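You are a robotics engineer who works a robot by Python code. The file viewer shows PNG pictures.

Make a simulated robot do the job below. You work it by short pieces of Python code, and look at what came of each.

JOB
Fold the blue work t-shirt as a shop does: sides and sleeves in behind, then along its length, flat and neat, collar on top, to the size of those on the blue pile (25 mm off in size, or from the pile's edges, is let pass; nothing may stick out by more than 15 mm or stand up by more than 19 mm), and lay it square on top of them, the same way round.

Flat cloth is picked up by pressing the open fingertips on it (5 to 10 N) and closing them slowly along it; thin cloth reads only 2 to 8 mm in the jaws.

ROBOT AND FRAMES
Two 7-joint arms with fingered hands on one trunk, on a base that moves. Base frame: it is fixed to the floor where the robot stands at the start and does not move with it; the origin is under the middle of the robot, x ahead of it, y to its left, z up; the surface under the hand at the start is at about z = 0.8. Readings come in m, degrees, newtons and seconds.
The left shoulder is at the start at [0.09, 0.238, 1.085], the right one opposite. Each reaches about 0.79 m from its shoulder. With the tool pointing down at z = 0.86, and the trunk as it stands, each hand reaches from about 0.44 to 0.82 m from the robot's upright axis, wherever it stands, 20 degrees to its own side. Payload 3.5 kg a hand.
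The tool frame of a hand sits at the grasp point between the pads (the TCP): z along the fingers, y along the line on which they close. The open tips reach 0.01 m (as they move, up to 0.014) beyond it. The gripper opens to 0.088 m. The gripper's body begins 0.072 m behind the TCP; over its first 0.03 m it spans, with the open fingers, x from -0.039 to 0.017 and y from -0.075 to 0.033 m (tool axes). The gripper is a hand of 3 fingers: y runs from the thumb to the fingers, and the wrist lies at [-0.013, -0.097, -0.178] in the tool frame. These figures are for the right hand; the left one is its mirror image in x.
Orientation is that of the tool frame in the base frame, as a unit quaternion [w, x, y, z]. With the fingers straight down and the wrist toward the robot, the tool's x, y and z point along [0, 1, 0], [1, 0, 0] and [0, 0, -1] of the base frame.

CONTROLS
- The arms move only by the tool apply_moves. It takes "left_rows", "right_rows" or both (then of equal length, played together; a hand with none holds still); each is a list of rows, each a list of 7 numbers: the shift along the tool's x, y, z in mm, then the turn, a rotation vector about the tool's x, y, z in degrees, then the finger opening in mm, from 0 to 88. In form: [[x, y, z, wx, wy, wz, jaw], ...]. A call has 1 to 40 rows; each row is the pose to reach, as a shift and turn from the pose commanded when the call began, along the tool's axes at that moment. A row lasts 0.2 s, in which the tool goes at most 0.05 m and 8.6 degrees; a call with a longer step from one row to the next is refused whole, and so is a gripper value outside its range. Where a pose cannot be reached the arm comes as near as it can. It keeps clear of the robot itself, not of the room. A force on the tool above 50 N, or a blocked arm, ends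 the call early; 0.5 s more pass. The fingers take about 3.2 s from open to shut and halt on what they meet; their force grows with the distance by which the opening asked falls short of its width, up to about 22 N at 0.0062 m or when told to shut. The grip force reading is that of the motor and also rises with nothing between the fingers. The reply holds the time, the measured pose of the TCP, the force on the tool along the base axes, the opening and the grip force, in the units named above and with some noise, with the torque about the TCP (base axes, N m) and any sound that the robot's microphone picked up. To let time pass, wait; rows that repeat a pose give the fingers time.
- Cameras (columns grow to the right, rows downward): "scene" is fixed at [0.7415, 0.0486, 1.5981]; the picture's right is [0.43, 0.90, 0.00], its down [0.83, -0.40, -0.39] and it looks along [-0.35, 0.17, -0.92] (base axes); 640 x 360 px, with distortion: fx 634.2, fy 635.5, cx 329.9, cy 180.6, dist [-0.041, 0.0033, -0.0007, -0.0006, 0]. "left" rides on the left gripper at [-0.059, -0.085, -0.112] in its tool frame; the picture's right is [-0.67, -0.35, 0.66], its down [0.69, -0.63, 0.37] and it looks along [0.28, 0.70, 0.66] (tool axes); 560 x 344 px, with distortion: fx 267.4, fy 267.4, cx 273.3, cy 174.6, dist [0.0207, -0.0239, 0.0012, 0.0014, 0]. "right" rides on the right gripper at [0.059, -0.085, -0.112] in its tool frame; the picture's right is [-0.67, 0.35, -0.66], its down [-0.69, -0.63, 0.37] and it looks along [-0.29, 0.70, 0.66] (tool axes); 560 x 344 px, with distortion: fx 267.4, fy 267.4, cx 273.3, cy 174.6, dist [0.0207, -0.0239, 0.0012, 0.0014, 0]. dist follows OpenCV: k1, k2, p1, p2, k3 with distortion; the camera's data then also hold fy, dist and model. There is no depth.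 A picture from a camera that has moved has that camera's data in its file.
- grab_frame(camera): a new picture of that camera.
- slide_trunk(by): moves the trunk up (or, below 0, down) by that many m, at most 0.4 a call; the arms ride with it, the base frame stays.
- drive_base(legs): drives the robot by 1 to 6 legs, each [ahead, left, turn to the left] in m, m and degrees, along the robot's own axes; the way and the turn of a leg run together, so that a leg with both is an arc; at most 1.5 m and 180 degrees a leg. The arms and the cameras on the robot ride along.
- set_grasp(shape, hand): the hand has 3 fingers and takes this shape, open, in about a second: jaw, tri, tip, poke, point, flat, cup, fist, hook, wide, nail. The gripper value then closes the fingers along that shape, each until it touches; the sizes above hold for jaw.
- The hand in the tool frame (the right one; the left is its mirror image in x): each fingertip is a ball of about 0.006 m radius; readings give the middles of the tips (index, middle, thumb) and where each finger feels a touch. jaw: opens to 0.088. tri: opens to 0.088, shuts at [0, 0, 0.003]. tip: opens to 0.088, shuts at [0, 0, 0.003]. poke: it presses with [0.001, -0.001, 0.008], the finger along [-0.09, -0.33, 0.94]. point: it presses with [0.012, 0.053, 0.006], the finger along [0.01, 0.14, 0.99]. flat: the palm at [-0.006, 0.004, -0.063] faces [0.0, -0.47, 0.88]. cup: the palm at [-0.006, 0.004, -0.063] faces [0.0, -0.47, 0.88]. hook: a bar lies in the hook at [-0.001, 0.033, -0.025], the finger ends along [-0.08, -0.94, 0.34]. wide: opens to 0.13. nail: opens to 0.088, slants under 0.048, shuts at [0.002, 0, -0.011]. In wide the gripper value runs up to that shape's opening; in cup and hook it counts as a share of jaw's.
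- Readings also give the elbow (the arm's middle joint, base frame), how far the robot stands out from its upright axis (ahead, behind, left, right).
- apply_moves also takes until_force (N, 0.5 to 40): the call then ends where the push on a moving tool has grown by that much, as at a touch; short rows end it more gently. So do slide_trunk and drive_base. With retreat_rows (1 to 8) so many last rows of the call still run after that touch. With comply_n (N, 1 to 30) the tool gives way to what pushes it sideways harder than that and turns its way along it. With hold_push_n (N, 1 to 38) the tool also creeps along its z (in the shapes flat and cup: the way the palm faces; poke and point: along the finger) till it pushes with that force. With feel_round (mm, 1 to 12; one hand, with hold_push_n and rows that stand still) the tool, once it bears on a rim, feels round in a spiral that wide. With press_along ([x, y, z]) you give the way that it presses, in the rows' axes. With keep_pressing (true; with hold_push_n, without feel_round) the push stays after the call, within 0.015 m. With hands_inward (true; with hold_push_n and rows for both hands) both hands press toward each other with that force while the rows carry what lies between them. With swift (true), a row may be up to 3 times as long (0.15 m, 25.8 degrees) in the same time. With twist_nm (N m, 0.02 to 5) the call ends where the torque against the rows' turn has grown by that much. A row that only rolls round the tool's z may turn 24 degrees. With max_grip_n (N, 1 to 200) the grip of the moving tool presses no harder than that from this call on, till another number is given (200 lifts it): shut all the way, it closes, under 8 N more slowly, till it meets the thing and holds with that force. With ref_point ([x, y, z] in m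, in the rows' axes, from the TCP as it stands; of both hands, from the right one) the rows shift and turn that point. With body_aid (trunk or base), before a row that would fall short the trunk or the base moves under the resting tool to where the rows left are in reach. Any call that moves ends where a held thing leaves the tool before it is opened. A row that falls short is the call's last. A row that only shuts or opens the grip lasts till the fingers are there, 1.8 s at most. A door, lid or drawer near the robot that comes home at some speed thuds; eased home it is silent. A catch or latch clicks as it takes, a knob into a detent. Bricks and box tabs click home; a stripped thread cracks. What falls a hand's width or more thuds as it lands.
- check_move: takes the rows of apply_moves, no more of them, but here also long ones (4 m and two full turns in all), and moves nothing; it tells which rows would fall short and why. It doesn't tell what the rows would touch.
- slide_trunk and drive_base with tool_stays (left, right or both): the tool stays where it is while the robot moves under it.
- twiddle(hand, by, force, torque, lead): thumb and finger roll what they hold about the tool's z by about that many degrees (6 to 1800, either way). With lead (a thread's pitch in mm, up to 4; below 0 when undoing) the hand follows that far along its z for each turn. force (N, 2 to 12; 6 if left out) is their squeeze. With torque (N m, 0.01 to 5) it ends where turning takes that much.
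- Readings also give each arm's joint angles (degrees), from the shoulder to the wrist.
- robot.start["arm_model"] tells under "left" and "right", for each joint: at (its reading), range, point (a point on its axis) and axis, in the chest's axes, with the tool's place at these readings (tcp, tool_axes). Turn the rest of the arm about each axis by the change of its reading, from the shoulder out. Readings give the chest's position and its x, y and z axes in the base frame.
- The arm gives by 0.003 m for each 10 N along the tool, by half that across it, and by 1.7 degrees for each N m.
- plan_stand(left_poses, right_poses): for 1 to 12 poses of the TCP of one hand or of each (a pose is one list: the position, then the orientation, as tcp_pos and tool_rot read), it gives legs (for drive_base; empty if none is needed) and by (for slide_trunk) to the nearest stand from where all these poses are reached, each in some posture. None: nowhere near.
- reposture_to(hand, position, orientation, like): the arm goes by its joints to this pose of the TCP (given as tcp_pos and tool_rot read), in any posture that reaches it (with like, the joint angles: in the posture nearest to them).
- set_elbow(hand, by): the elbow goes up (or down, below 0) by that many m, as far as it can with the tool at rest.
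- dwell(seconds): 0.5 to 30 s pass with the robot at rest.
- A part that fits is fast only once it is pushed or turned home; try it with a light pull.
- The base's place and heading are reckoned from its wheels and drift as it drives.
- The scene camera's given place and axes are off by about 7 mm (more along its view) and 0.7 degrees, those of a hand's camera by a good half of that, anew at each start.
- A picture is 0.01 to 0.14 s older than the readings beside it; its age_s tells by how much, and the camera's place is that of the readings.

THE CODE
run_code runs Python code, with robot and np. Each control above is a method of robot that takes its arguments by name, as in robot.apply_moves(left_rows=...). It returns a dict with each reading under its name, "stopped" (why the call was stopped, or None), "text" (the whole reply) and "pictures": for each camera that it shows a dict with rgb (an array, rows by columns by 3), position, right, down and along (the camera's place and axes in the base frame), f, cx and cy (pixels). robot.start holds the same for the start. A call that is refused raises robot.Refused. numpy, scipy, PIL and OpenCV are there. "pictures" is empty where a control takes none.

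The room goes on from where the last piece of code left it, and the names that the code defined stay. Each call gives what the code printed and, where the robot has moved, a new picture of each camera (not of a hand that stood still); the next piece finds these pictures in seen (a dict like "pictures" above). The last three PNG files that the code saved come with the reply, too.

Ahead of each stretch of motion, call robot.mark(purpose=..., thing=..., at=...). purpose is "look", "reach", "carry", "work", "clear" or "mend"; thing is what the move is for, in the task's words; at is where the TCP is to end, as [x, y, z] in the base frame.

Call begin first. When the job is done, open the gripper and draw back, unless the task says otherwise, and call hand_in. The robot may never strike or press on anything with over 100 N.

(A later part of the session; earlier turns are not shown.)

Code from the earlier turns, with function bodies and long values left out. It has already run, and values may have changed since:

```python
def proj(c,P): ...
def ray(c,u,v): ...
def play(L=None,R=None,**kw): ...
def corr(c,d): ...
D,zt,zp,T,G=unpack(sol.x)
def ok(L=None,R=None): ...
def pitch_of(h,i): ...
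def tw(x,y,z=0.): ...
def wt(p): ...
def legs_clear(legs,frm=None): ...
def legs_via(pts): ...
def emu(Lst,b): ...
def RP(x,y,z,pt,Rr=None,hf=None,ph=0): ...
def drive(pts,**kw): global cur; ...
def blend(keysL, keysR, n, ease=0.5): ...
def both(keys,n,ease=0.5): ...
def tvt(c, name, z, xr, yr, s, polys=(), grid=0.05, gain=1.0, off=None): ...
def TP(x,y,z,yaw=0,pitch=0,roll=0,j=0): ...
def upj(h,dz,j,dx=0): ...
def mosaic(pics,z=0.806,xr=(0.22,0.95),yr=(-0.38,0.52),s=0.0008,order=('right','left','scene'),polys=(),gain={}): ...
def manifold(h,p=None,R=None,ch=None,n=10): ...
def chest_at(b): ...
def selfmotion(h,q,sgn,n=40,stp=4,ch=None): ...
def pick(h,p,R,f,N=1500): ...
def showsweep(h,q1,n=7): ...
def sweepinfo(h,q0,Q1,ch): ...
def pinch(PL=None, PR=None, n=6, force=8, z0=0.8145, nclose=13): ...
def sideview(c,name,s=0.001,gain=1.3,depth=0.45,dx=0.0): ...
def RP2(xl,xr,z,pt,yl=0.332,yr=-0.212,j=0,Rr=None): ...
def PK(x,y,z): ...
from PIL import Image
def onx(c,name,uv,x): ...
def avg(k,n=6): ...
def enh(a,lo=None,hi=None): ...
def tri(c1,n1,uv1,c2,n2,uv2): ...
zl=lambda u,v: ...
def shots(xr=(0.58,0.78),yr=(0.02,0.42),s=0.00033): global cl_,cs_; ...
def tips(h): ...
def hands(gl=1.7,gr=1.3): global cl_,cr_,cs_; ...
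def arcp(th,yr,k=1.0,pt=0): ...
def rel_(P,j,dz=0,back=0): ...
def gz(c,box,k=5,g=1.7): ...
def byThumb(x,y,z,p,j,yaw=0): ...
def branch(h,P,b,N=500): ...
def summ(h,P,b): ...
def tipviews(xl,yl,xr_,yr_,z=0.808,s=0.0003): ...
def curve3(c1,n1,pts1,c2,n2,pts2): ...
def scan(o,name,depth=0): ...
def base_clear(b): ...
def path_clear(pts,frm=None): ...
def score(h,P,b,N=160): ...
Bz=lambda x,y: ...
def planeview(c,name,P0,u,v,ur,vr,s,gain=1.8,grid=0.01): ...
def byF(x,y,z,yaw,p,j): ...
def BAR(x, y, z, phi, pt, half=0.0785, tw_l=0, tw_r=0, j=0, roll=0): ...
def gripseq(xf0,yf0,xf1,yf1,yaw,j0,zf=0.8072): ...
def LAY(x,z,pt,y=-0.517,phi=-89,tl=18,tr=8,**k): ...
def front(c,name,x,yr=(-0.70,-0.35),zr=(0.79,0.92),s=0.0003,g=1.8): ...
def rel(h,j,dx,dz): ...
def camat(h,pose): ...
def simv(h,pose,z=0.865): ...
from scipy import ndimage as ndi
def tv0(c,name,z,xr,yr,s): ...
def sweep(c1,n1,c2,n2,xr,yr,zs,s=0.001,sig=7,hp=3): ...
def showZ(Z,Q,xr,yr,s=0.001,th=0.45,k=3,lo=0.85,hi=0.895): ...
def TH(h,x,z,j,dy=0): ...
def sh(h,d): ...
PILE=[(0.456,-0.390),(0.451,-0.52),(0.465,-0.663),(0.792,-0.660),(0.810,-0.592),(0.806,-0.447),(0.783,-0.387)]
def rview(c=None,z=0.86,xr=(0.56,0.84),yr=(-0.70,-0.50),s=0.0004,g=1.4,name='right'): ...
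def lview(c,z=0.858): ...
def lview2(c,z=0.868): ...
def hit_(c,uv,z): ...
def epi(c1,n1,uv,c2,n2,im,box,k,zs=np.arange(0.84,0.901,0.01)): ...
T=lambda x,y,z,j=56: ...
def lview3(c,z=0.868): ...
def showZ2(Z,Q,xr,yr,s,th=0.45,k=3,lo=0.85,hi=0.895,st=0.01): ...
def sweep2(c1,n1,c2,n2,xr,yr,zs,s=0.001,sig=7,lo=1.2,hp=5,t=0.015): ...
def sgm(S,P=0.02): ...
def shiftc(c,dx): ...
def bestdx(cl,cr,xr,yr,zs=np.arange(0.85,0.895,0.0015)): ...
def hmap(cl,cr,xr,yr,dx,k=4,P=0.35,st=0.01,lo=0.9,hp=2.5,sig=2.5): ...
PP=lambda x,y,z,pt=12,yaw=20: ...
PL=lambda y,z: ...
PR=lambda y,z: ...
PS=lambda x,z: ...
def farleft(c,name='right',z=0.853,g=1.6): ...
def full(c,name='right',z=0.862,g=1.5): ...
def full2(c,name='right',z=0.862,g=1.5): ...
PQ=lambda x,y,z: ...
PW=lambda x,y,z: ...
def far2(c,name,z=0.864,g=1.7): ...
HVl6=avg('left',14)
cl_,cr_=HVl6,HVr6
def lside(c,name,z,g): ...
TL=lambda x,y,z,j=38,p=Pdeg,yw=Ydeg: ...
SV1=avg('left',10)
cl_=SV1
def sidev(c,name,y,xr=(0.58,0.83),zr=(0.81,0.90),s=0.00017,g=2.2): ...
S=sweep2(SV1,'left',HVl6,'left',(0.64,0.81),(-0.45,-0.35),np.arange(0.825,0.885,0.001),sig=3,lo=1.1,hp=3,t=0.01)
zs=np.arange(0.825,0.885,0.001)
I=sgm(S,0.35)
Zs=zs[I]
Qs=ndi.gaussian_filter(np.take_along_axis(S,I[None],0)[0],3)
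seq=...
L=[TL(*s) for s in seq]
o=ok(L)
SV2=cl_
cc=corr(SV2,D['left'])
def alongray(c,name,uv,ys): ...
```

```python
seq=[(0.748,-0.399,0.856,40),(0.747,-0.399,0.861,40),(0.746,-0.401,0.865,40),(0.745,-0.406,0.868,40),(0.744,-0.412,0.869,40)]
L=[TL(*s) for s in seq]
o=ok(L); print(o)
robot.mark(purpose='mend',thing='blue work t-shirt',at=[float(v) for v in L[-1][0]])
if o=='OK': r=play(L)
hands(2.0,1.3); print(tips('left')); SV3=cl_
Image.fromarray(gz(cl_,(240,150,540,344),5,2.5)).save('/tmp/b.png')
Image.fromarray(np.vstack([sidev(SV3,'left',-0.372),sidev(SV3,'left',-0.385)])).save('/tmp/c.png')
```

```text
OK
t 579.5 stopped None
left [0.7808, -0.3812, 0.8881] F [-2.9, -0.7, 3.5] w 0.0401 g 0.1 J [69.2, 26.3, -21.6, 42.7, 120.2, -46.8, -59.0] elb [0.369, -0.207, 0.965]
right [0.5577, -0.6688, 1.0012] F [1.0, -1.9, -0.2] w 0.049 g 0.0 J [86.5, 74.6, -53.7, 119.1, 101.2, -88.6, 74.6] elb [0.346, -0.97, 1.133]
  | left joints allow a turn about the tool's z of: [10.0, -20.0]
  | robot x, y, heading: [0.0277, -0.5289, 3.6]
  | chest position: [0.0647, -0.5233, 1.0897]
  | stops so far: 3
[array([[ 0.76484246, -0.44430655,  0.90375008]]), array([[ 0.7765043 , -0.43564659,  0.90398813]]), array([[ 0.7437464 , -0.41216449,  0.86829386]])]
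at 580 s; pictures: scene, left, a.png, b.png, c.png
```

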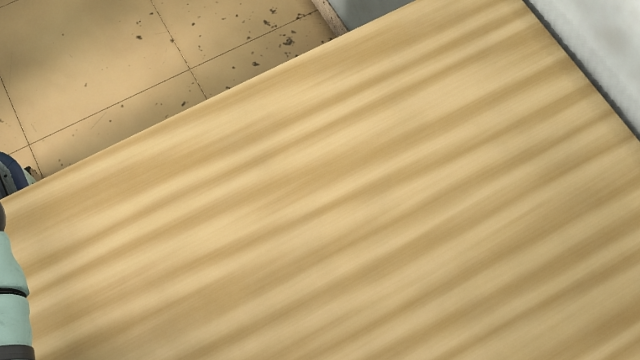

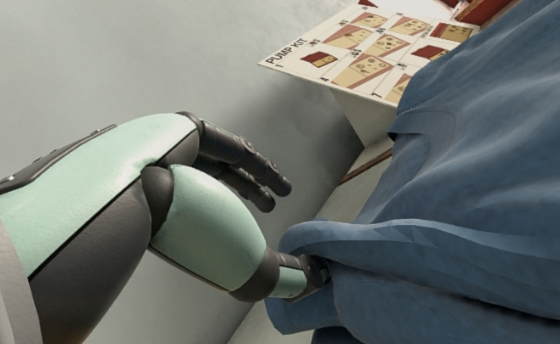

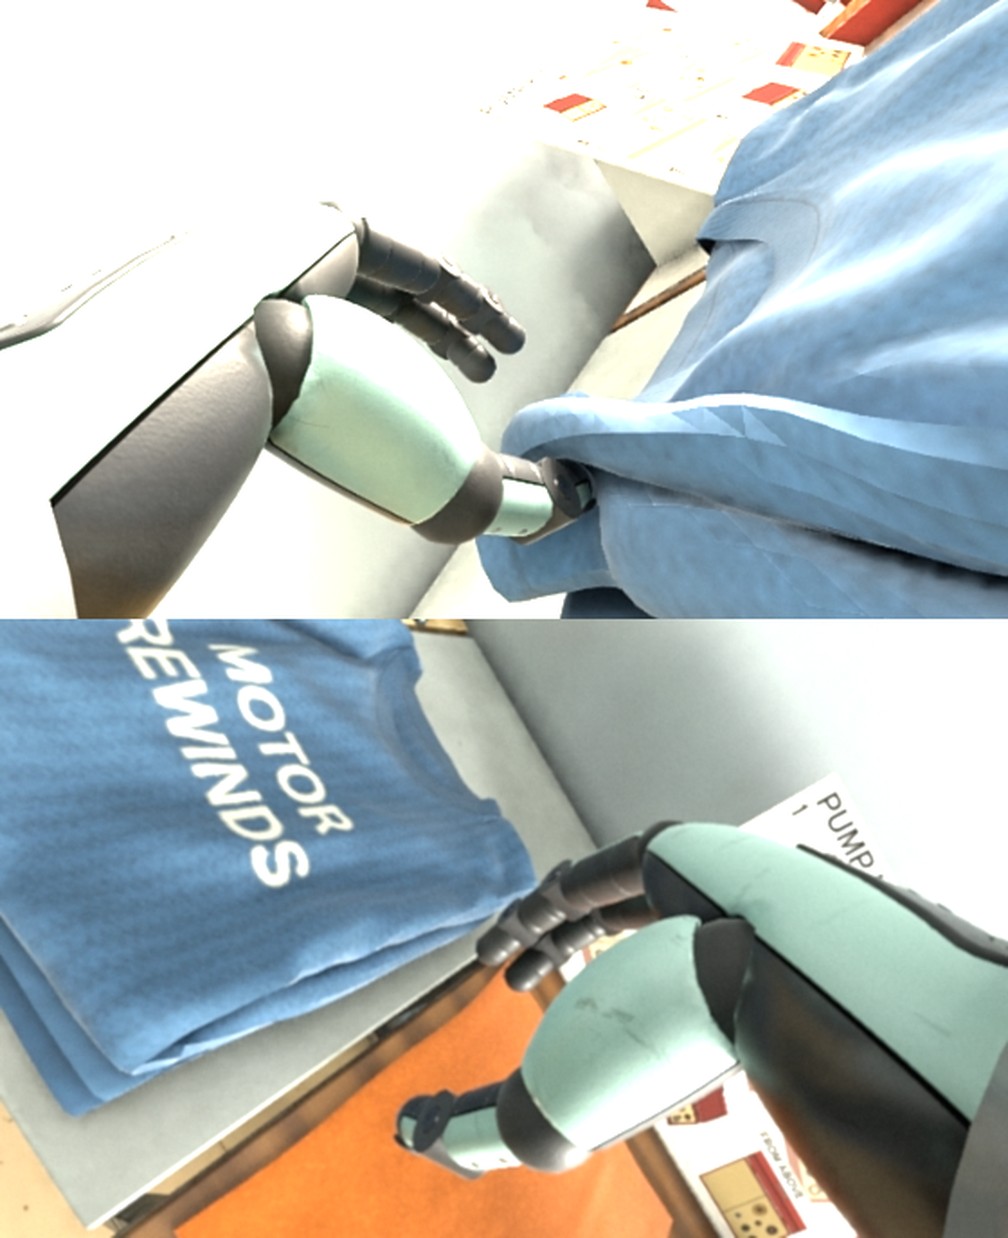

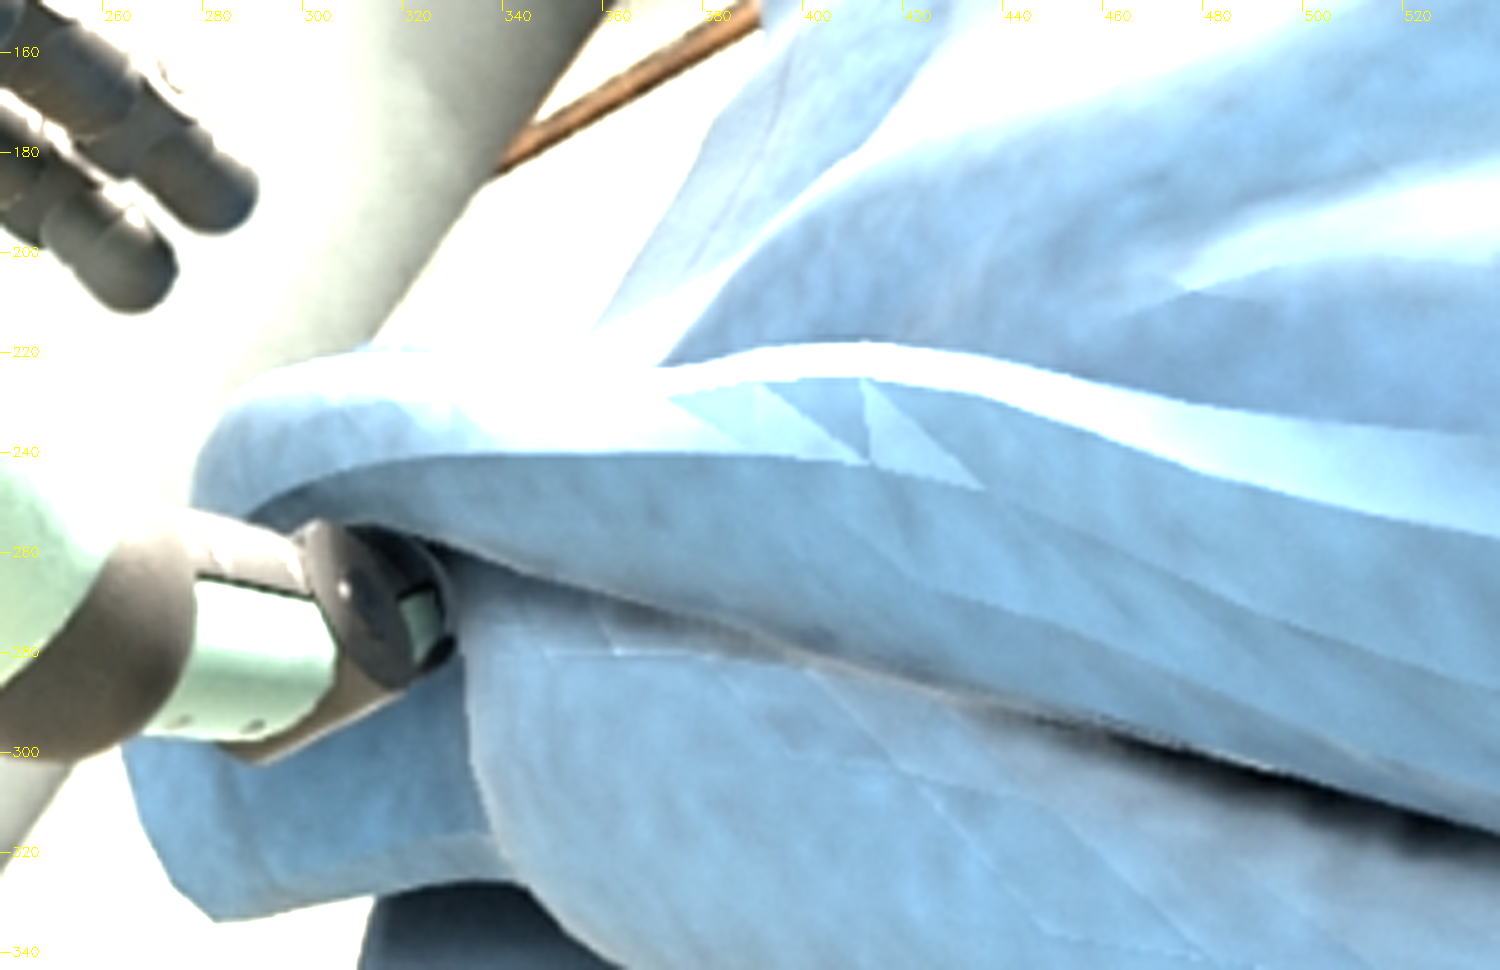

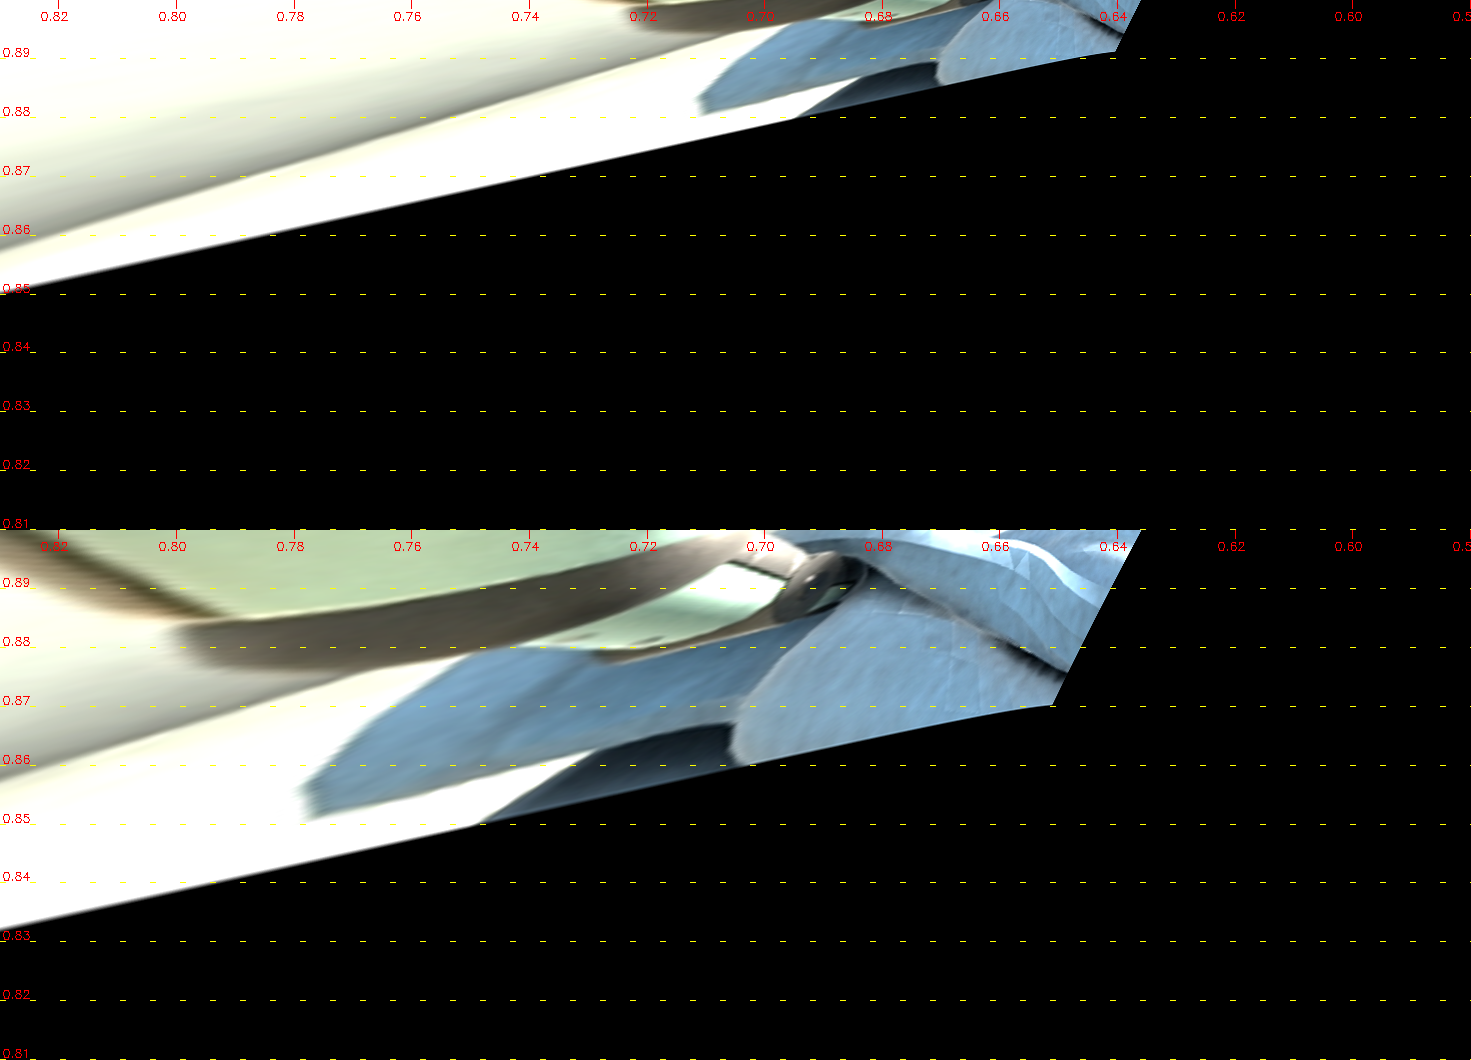

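```python
seq=[(0.743,-0.418,0.869,40),(0.742,-0.423,0.866,40),(0.742,-0.426,0.860,40),(0.741,-0.429,0.855,40),(0.740,-0.433,0.8535,40),(0.739,-0.438,0.8535,40),(0.737,-0.443,0.8535,40),(0.736,-0.446,0.8535,40)]
L=[TL(*s) for s in seq]
o=ok(L); print(o)
robot.mark(purpose='mend',thing='blue work t-shirt',at=[float(v) for v in L[-1][0]])
if o=='OK': r=play(L)
hands(2.0,1.3); print(tips('left')); SV4=cl_
Image.fromarray(gz(cl_,(220,130,540,344),5,2.3)).save('/tmp/b.png')
```

```text
OK
t 581.6 stopped None
left [0.7746, -0.4151, 0.8729] F [-2.5, 1.0, 4.7] w 0.0405 g 0.1 J [67.8, 23.4, -23.3, 45.2, 116.4, -42.0, -58.4] elb [0.366, -0.22, 0.952]
right [0.5575, -0.6686, 1.0012] F [1.2, -1.9, -0.1] w 0.049 g 0.1 J [86.5, 74.6, -53.7, 119.1, 101.2, -88.6, 74.6] elb [0.346, -0.97, 1.133]
  | left joints allow a turn about the tool's z of: [10.0, -10.0]
  | robot x, y, heading: [0.0278, -0.5289, 3.6]
  | chest position: [0.0643, -0.5232, 1.0898]
  | stops so far: 3
[array([[ 0.75684246, -0.47830655,  0.88825008]]), array([[ 0.7685043 , -0.46964659,  0.88848813]]), array([[ 0.73685187, -0.4454595 ,  0.85469673]])]
at 582 s; pictures: scene, left, a.png, b.png
```

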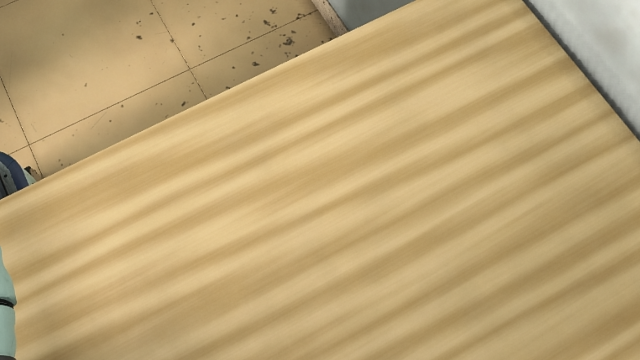

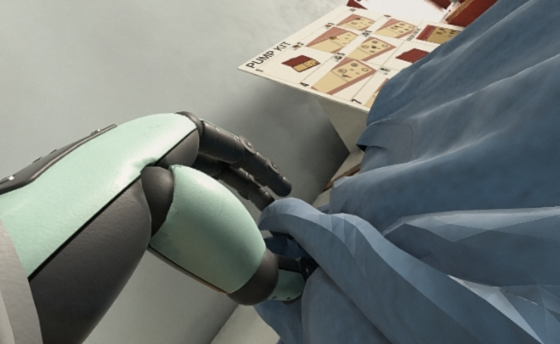

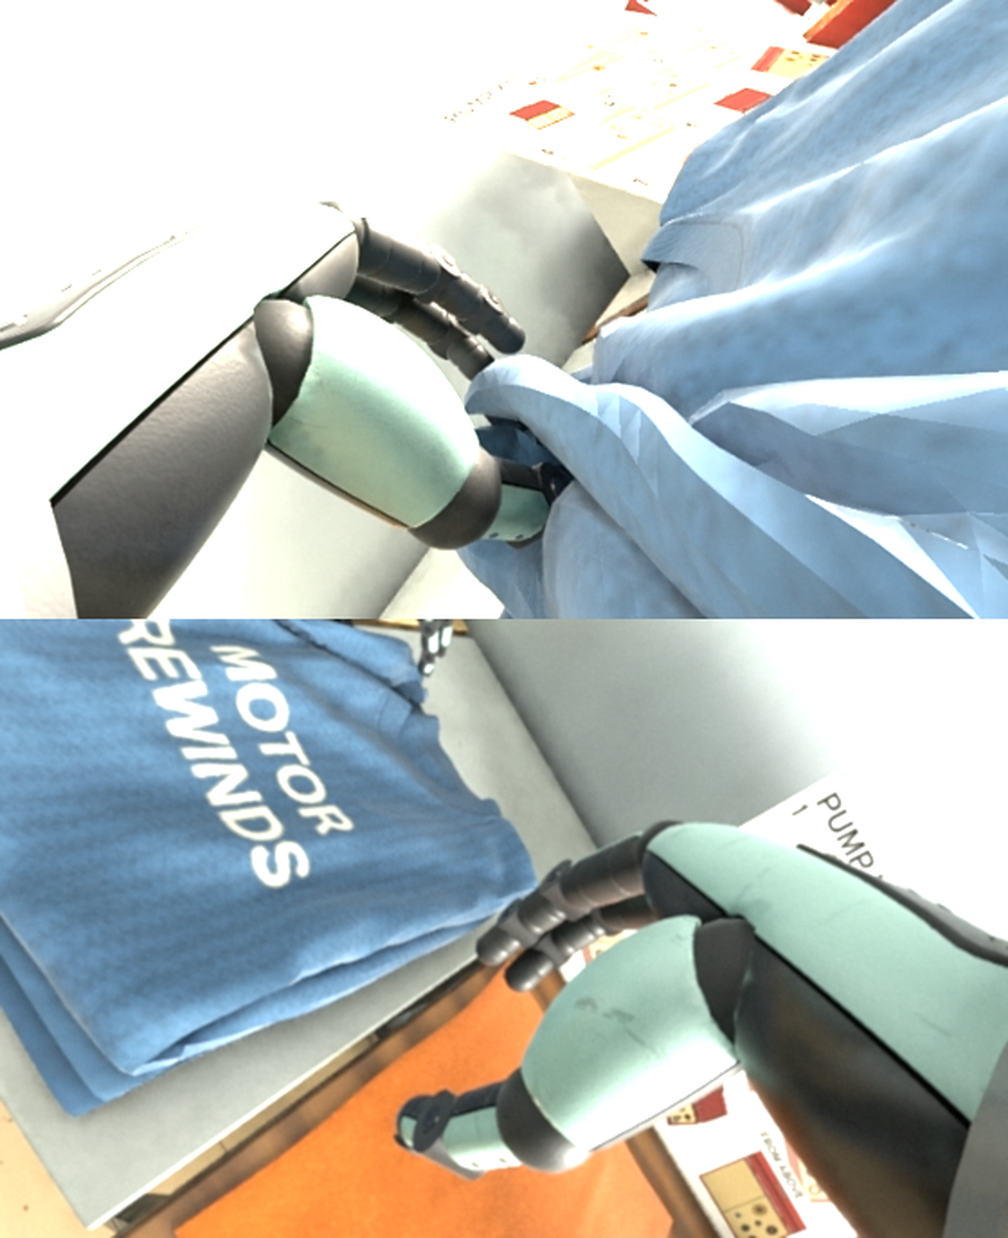

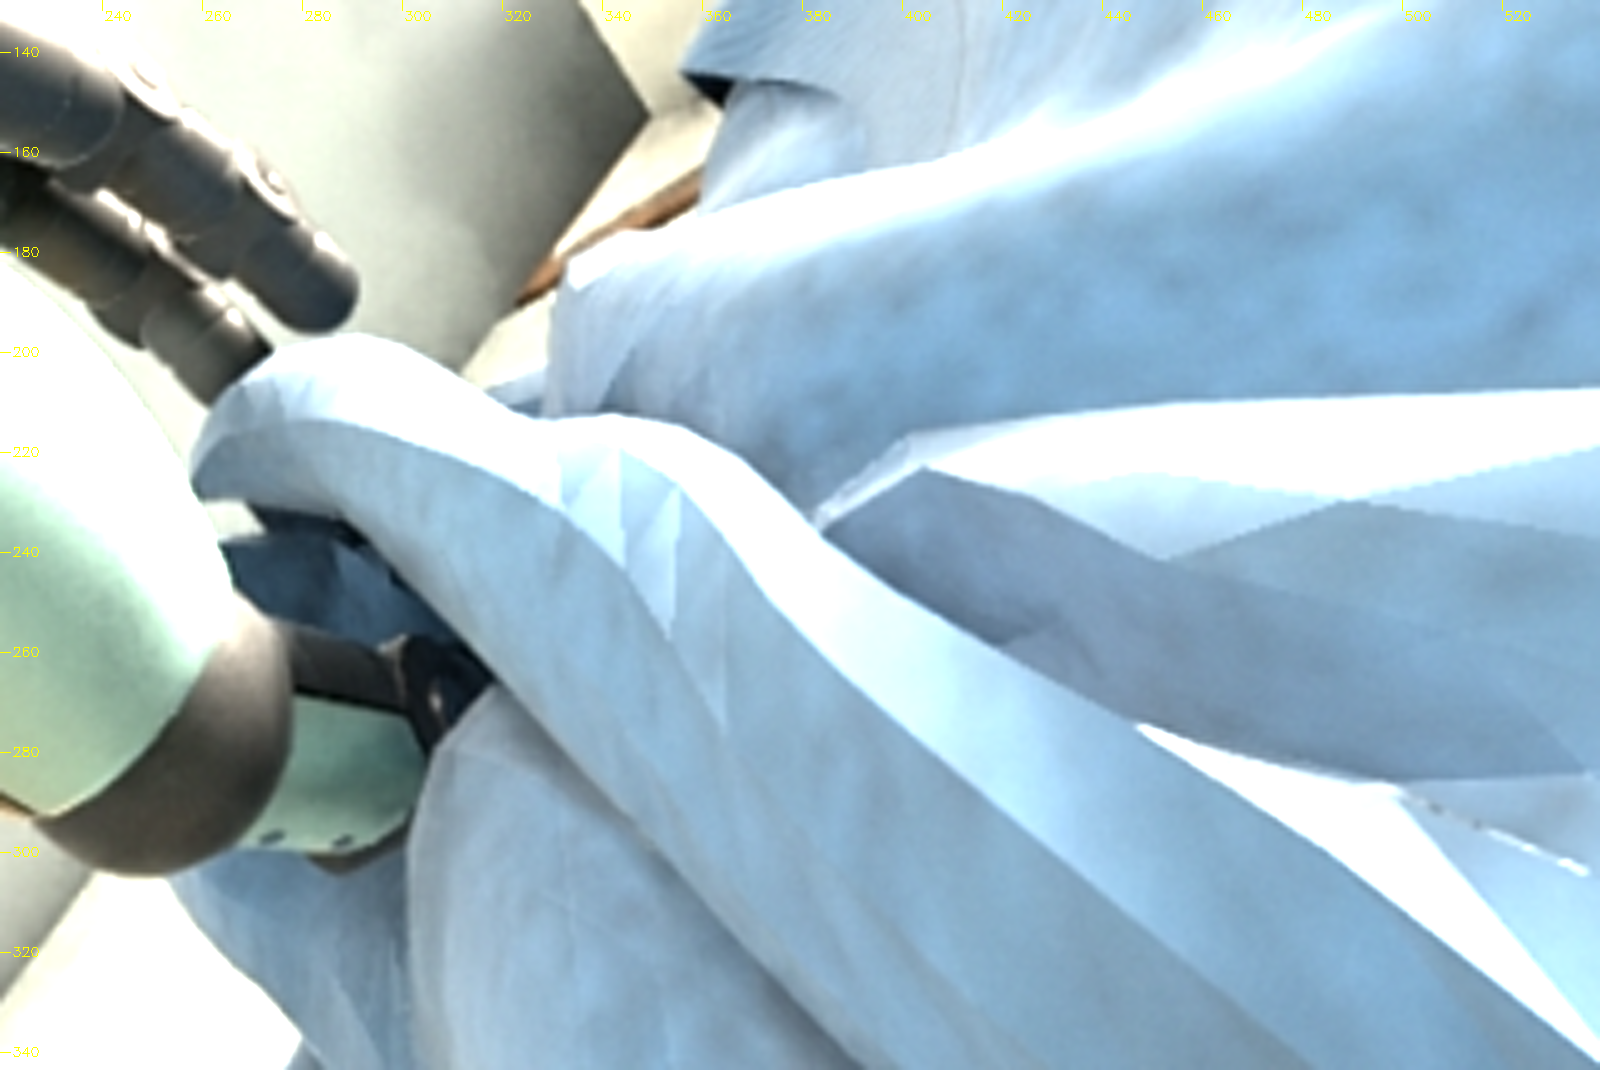

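```python
RV4=avg('right',10); print(wt(RV4['position']))
Image.fromarray(gz(RV4,(100,0,300,130),7,1.6)).save('/tmp/a.png')
a=tvt(RV4,'right',0.862,(0.60,0.84),(-0.62,-0.38),0.0003,polys=[PILE],gain=1.6,grid=0.02)
b=tvt(RV4,'right',0.885,(0.60,0.84),(-0.62,-0.38),0.0003,polys=[PILE],gain=1.6,grid=0.02)
Image.fromarray(np.hstack([a,b])).save('/tmp/b.png')
```

```text
[ 0.42212609 -0.67121103  1.1158    ]
at 582 s; pictures: a.png, b.png
```

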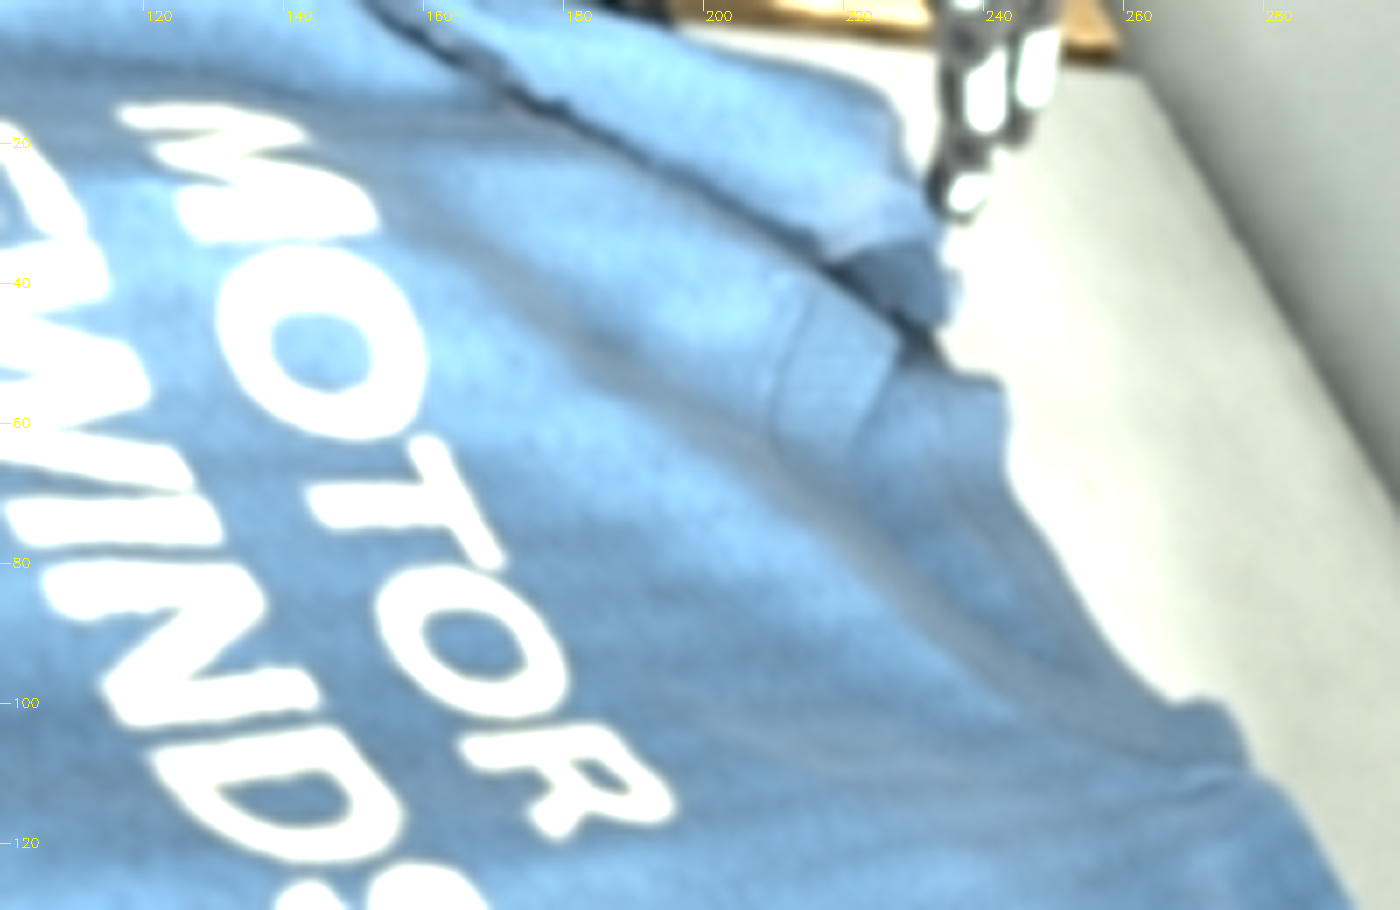

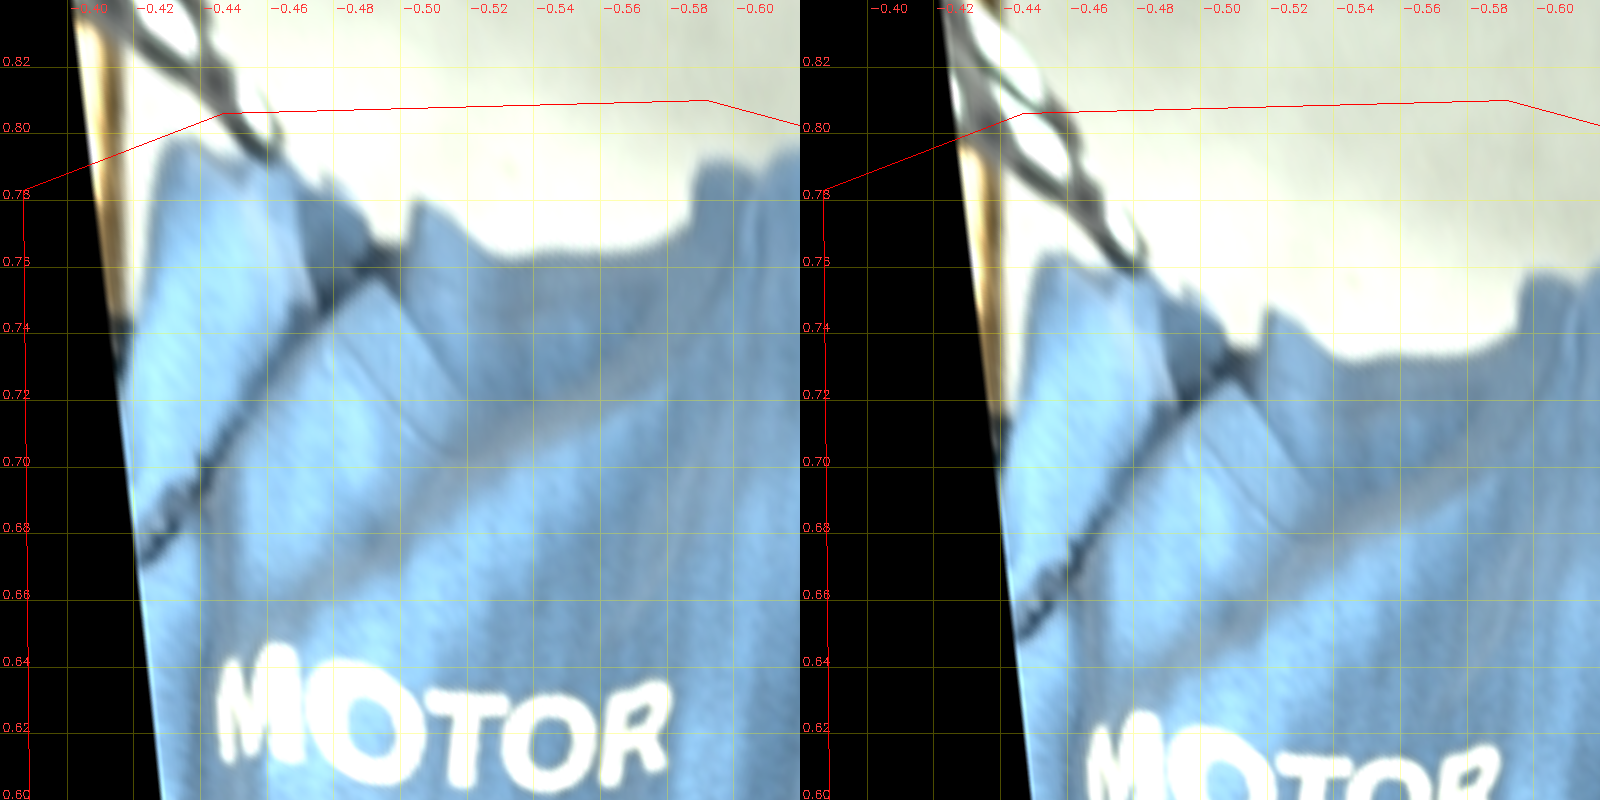

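```python
seq=[(0.736,-0.445,0.858,41),(0.736,-0.443,0.864,42),(0.736,-0.440,0.870,43),(0.736,-0.437,0.875,44)]
L=[TL(*s) for s in seq]
o=ok(L); print(o)
robot.mark(purpose='mend',thing='blue work t-shirt',at=[float(v) for v in L[-1][0]])
if o=='OK': r=play(L)
hands(1.7,1.3); print(tips('left')); SV5=cl_
Image.fromarray(gz(cl_,(220,130,540,344),5,2.0)).save('/tmp/b.png')
a=tvt(cr_,'right',0.862,(0.60,0.84),(-0.62,-0.38),0.0003,polys=[PILE],gain=1.6,grid=0.02)
b=tvt(cr_,'right',0.882,(0.60,0.84),(-0.62,-0.38),0.0003,polys=[PILE],gain=1.6,grid=0.02)
Image.fromarray(np.hstack([a,b])).save('/tmp/c.png')
```

```text
OK
t 583.0 stopped None
left [0.7752, -0.4079, 0.8952] F [-3.6, -1.2, 1.1] w 0.0442 g 0.0 J [68.9, 27.0, -26.8, 48.6, 117.6, -41.0, -54.3] elb [0.367, -0.205, 0.962]
right [0.5577, -0.6688, 1.0012] F [1.0, -1.8, -0.1] w 0.049 g 0.0 J [86.6, 74.7, -53.7, 119.1, 101.3, -88.7, 74.7] elb [0.346, -0.97, 1.133]
  | left joints allow a turn about the tool's z of: [20.0, -10.0]
  | robot x, y, heading: [0.0277, -0.5289, 3.6]
  | chest position: [0.0649, -0.5233, 1.0895]
  | stops so far: 3
[array([[ 0.7593406 , -0.47243929,  0.91322216]]), array([[ 0.7698591 , -0.4638169 ,  0.91349721]]), array([[ 0.7356128 , -0.43669413,  0.87523775]])]
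at 583 s; pictures: scene, left, a.png, b.png, c.png
```

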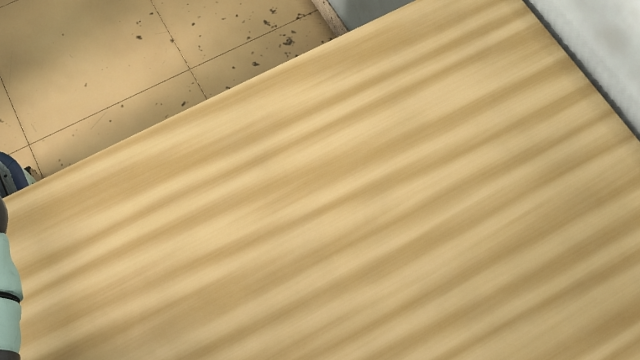

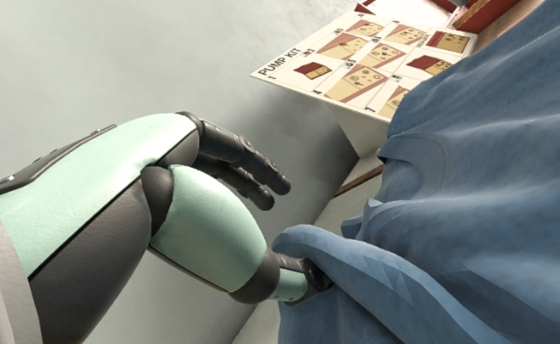

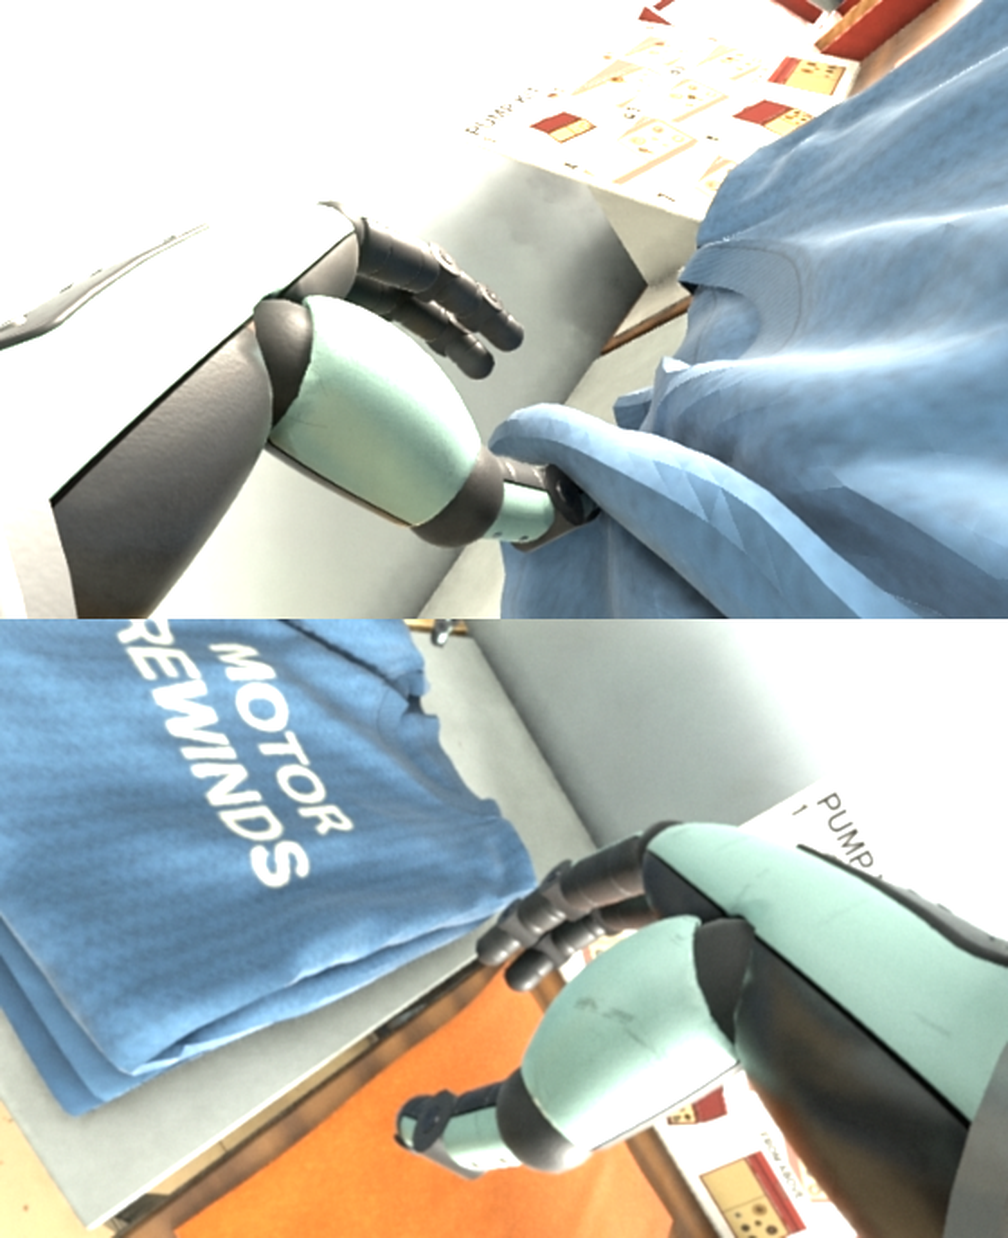

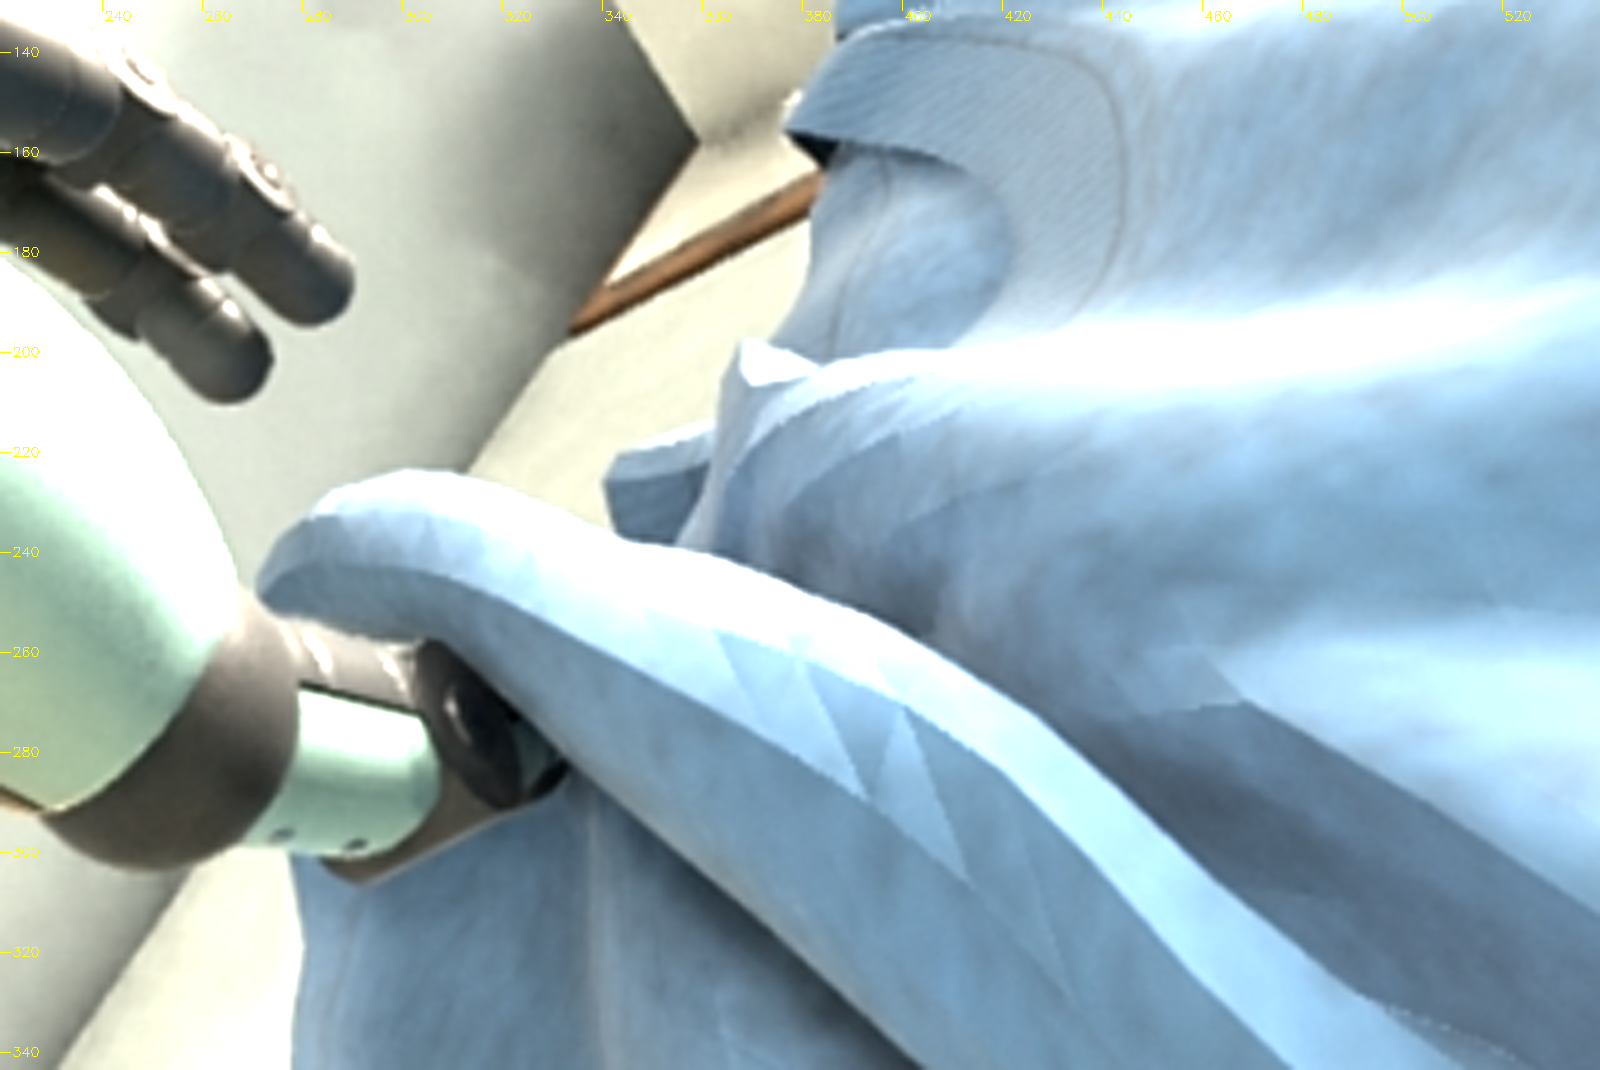

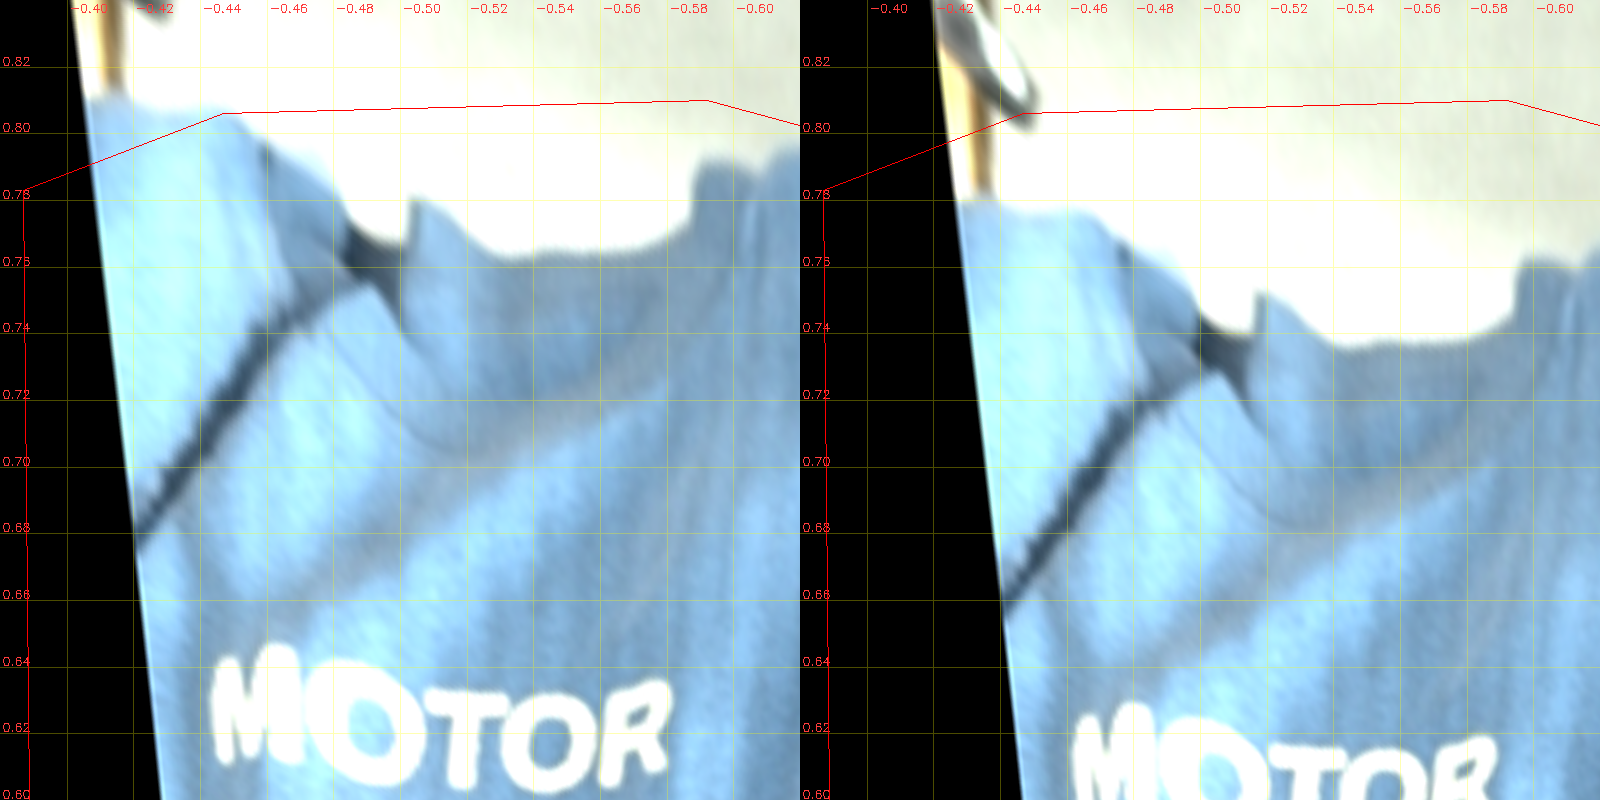

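```python
seq=[(0.737,-0.438,0.878,40),(0.738,-0.439,0.881,35),(0.739,-0.440,0.883,30),(0.739,-0.440,0.884,25),(0.739,-0.440,0.885,19),(0.739,-0.440,0.885,14),(0.739,-0.440,0.885,9),(0.739,-0.440,0.885,4),(0.739,-0.440,0.885,0),(0.739,-0.440,0.885,0)]
L=[TL(*s) for s in seq]
o=ok(L); print(o)
robot.mark(purpose='mend',thing='blue work t-shirt',at=[float(v) for v in L[-1][0]])
if o=='OK': r=play(L)
hands(1.7,1.3); print(tips('left')); SV6=cl_
Image.fromarray(gz(cl_,(220,130,540,344),5,2.0)).save('/tmp/b.png')
```

```text
OK
t 586.6 stopped None
left [0.7675, -0.3992, 0.8904] F [-1.0, -0.1, 2.8] w 0.0031 g 21.8 J [66.6, 28.5, -26.6, 51.8, 117.2, -40.9, -53.3] elb [0.36, -0.195, 0.955]
right [0.5577, -0.6688, 1.0012] F [1.1, -2.2, -0.1] w 0.049 g 0.1 J [86.6, 74.7, -53.7, 119.1, 101.3, -88.7, 74.7] elb [0.346, -0.97, 1.133]
  | left joints allow a turn about the tool's z of: [20.0, -10.0]
  | robot x, y, heading: [0.0277, -0.5289, 3.6]
  | chest position: [0.0648, -0.5233, 1.0895]
  | stops so far: 3
[array([[ 0.74176638, -0.45138661,  0.89351306]]), array([[ 0.75086989, -0.44170019,  0.89465738]]), array([[ 0.73825299, -0.44035433,  0.88777244]])]
at 587 s; pictures: scene, left, a.png, b.png
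```

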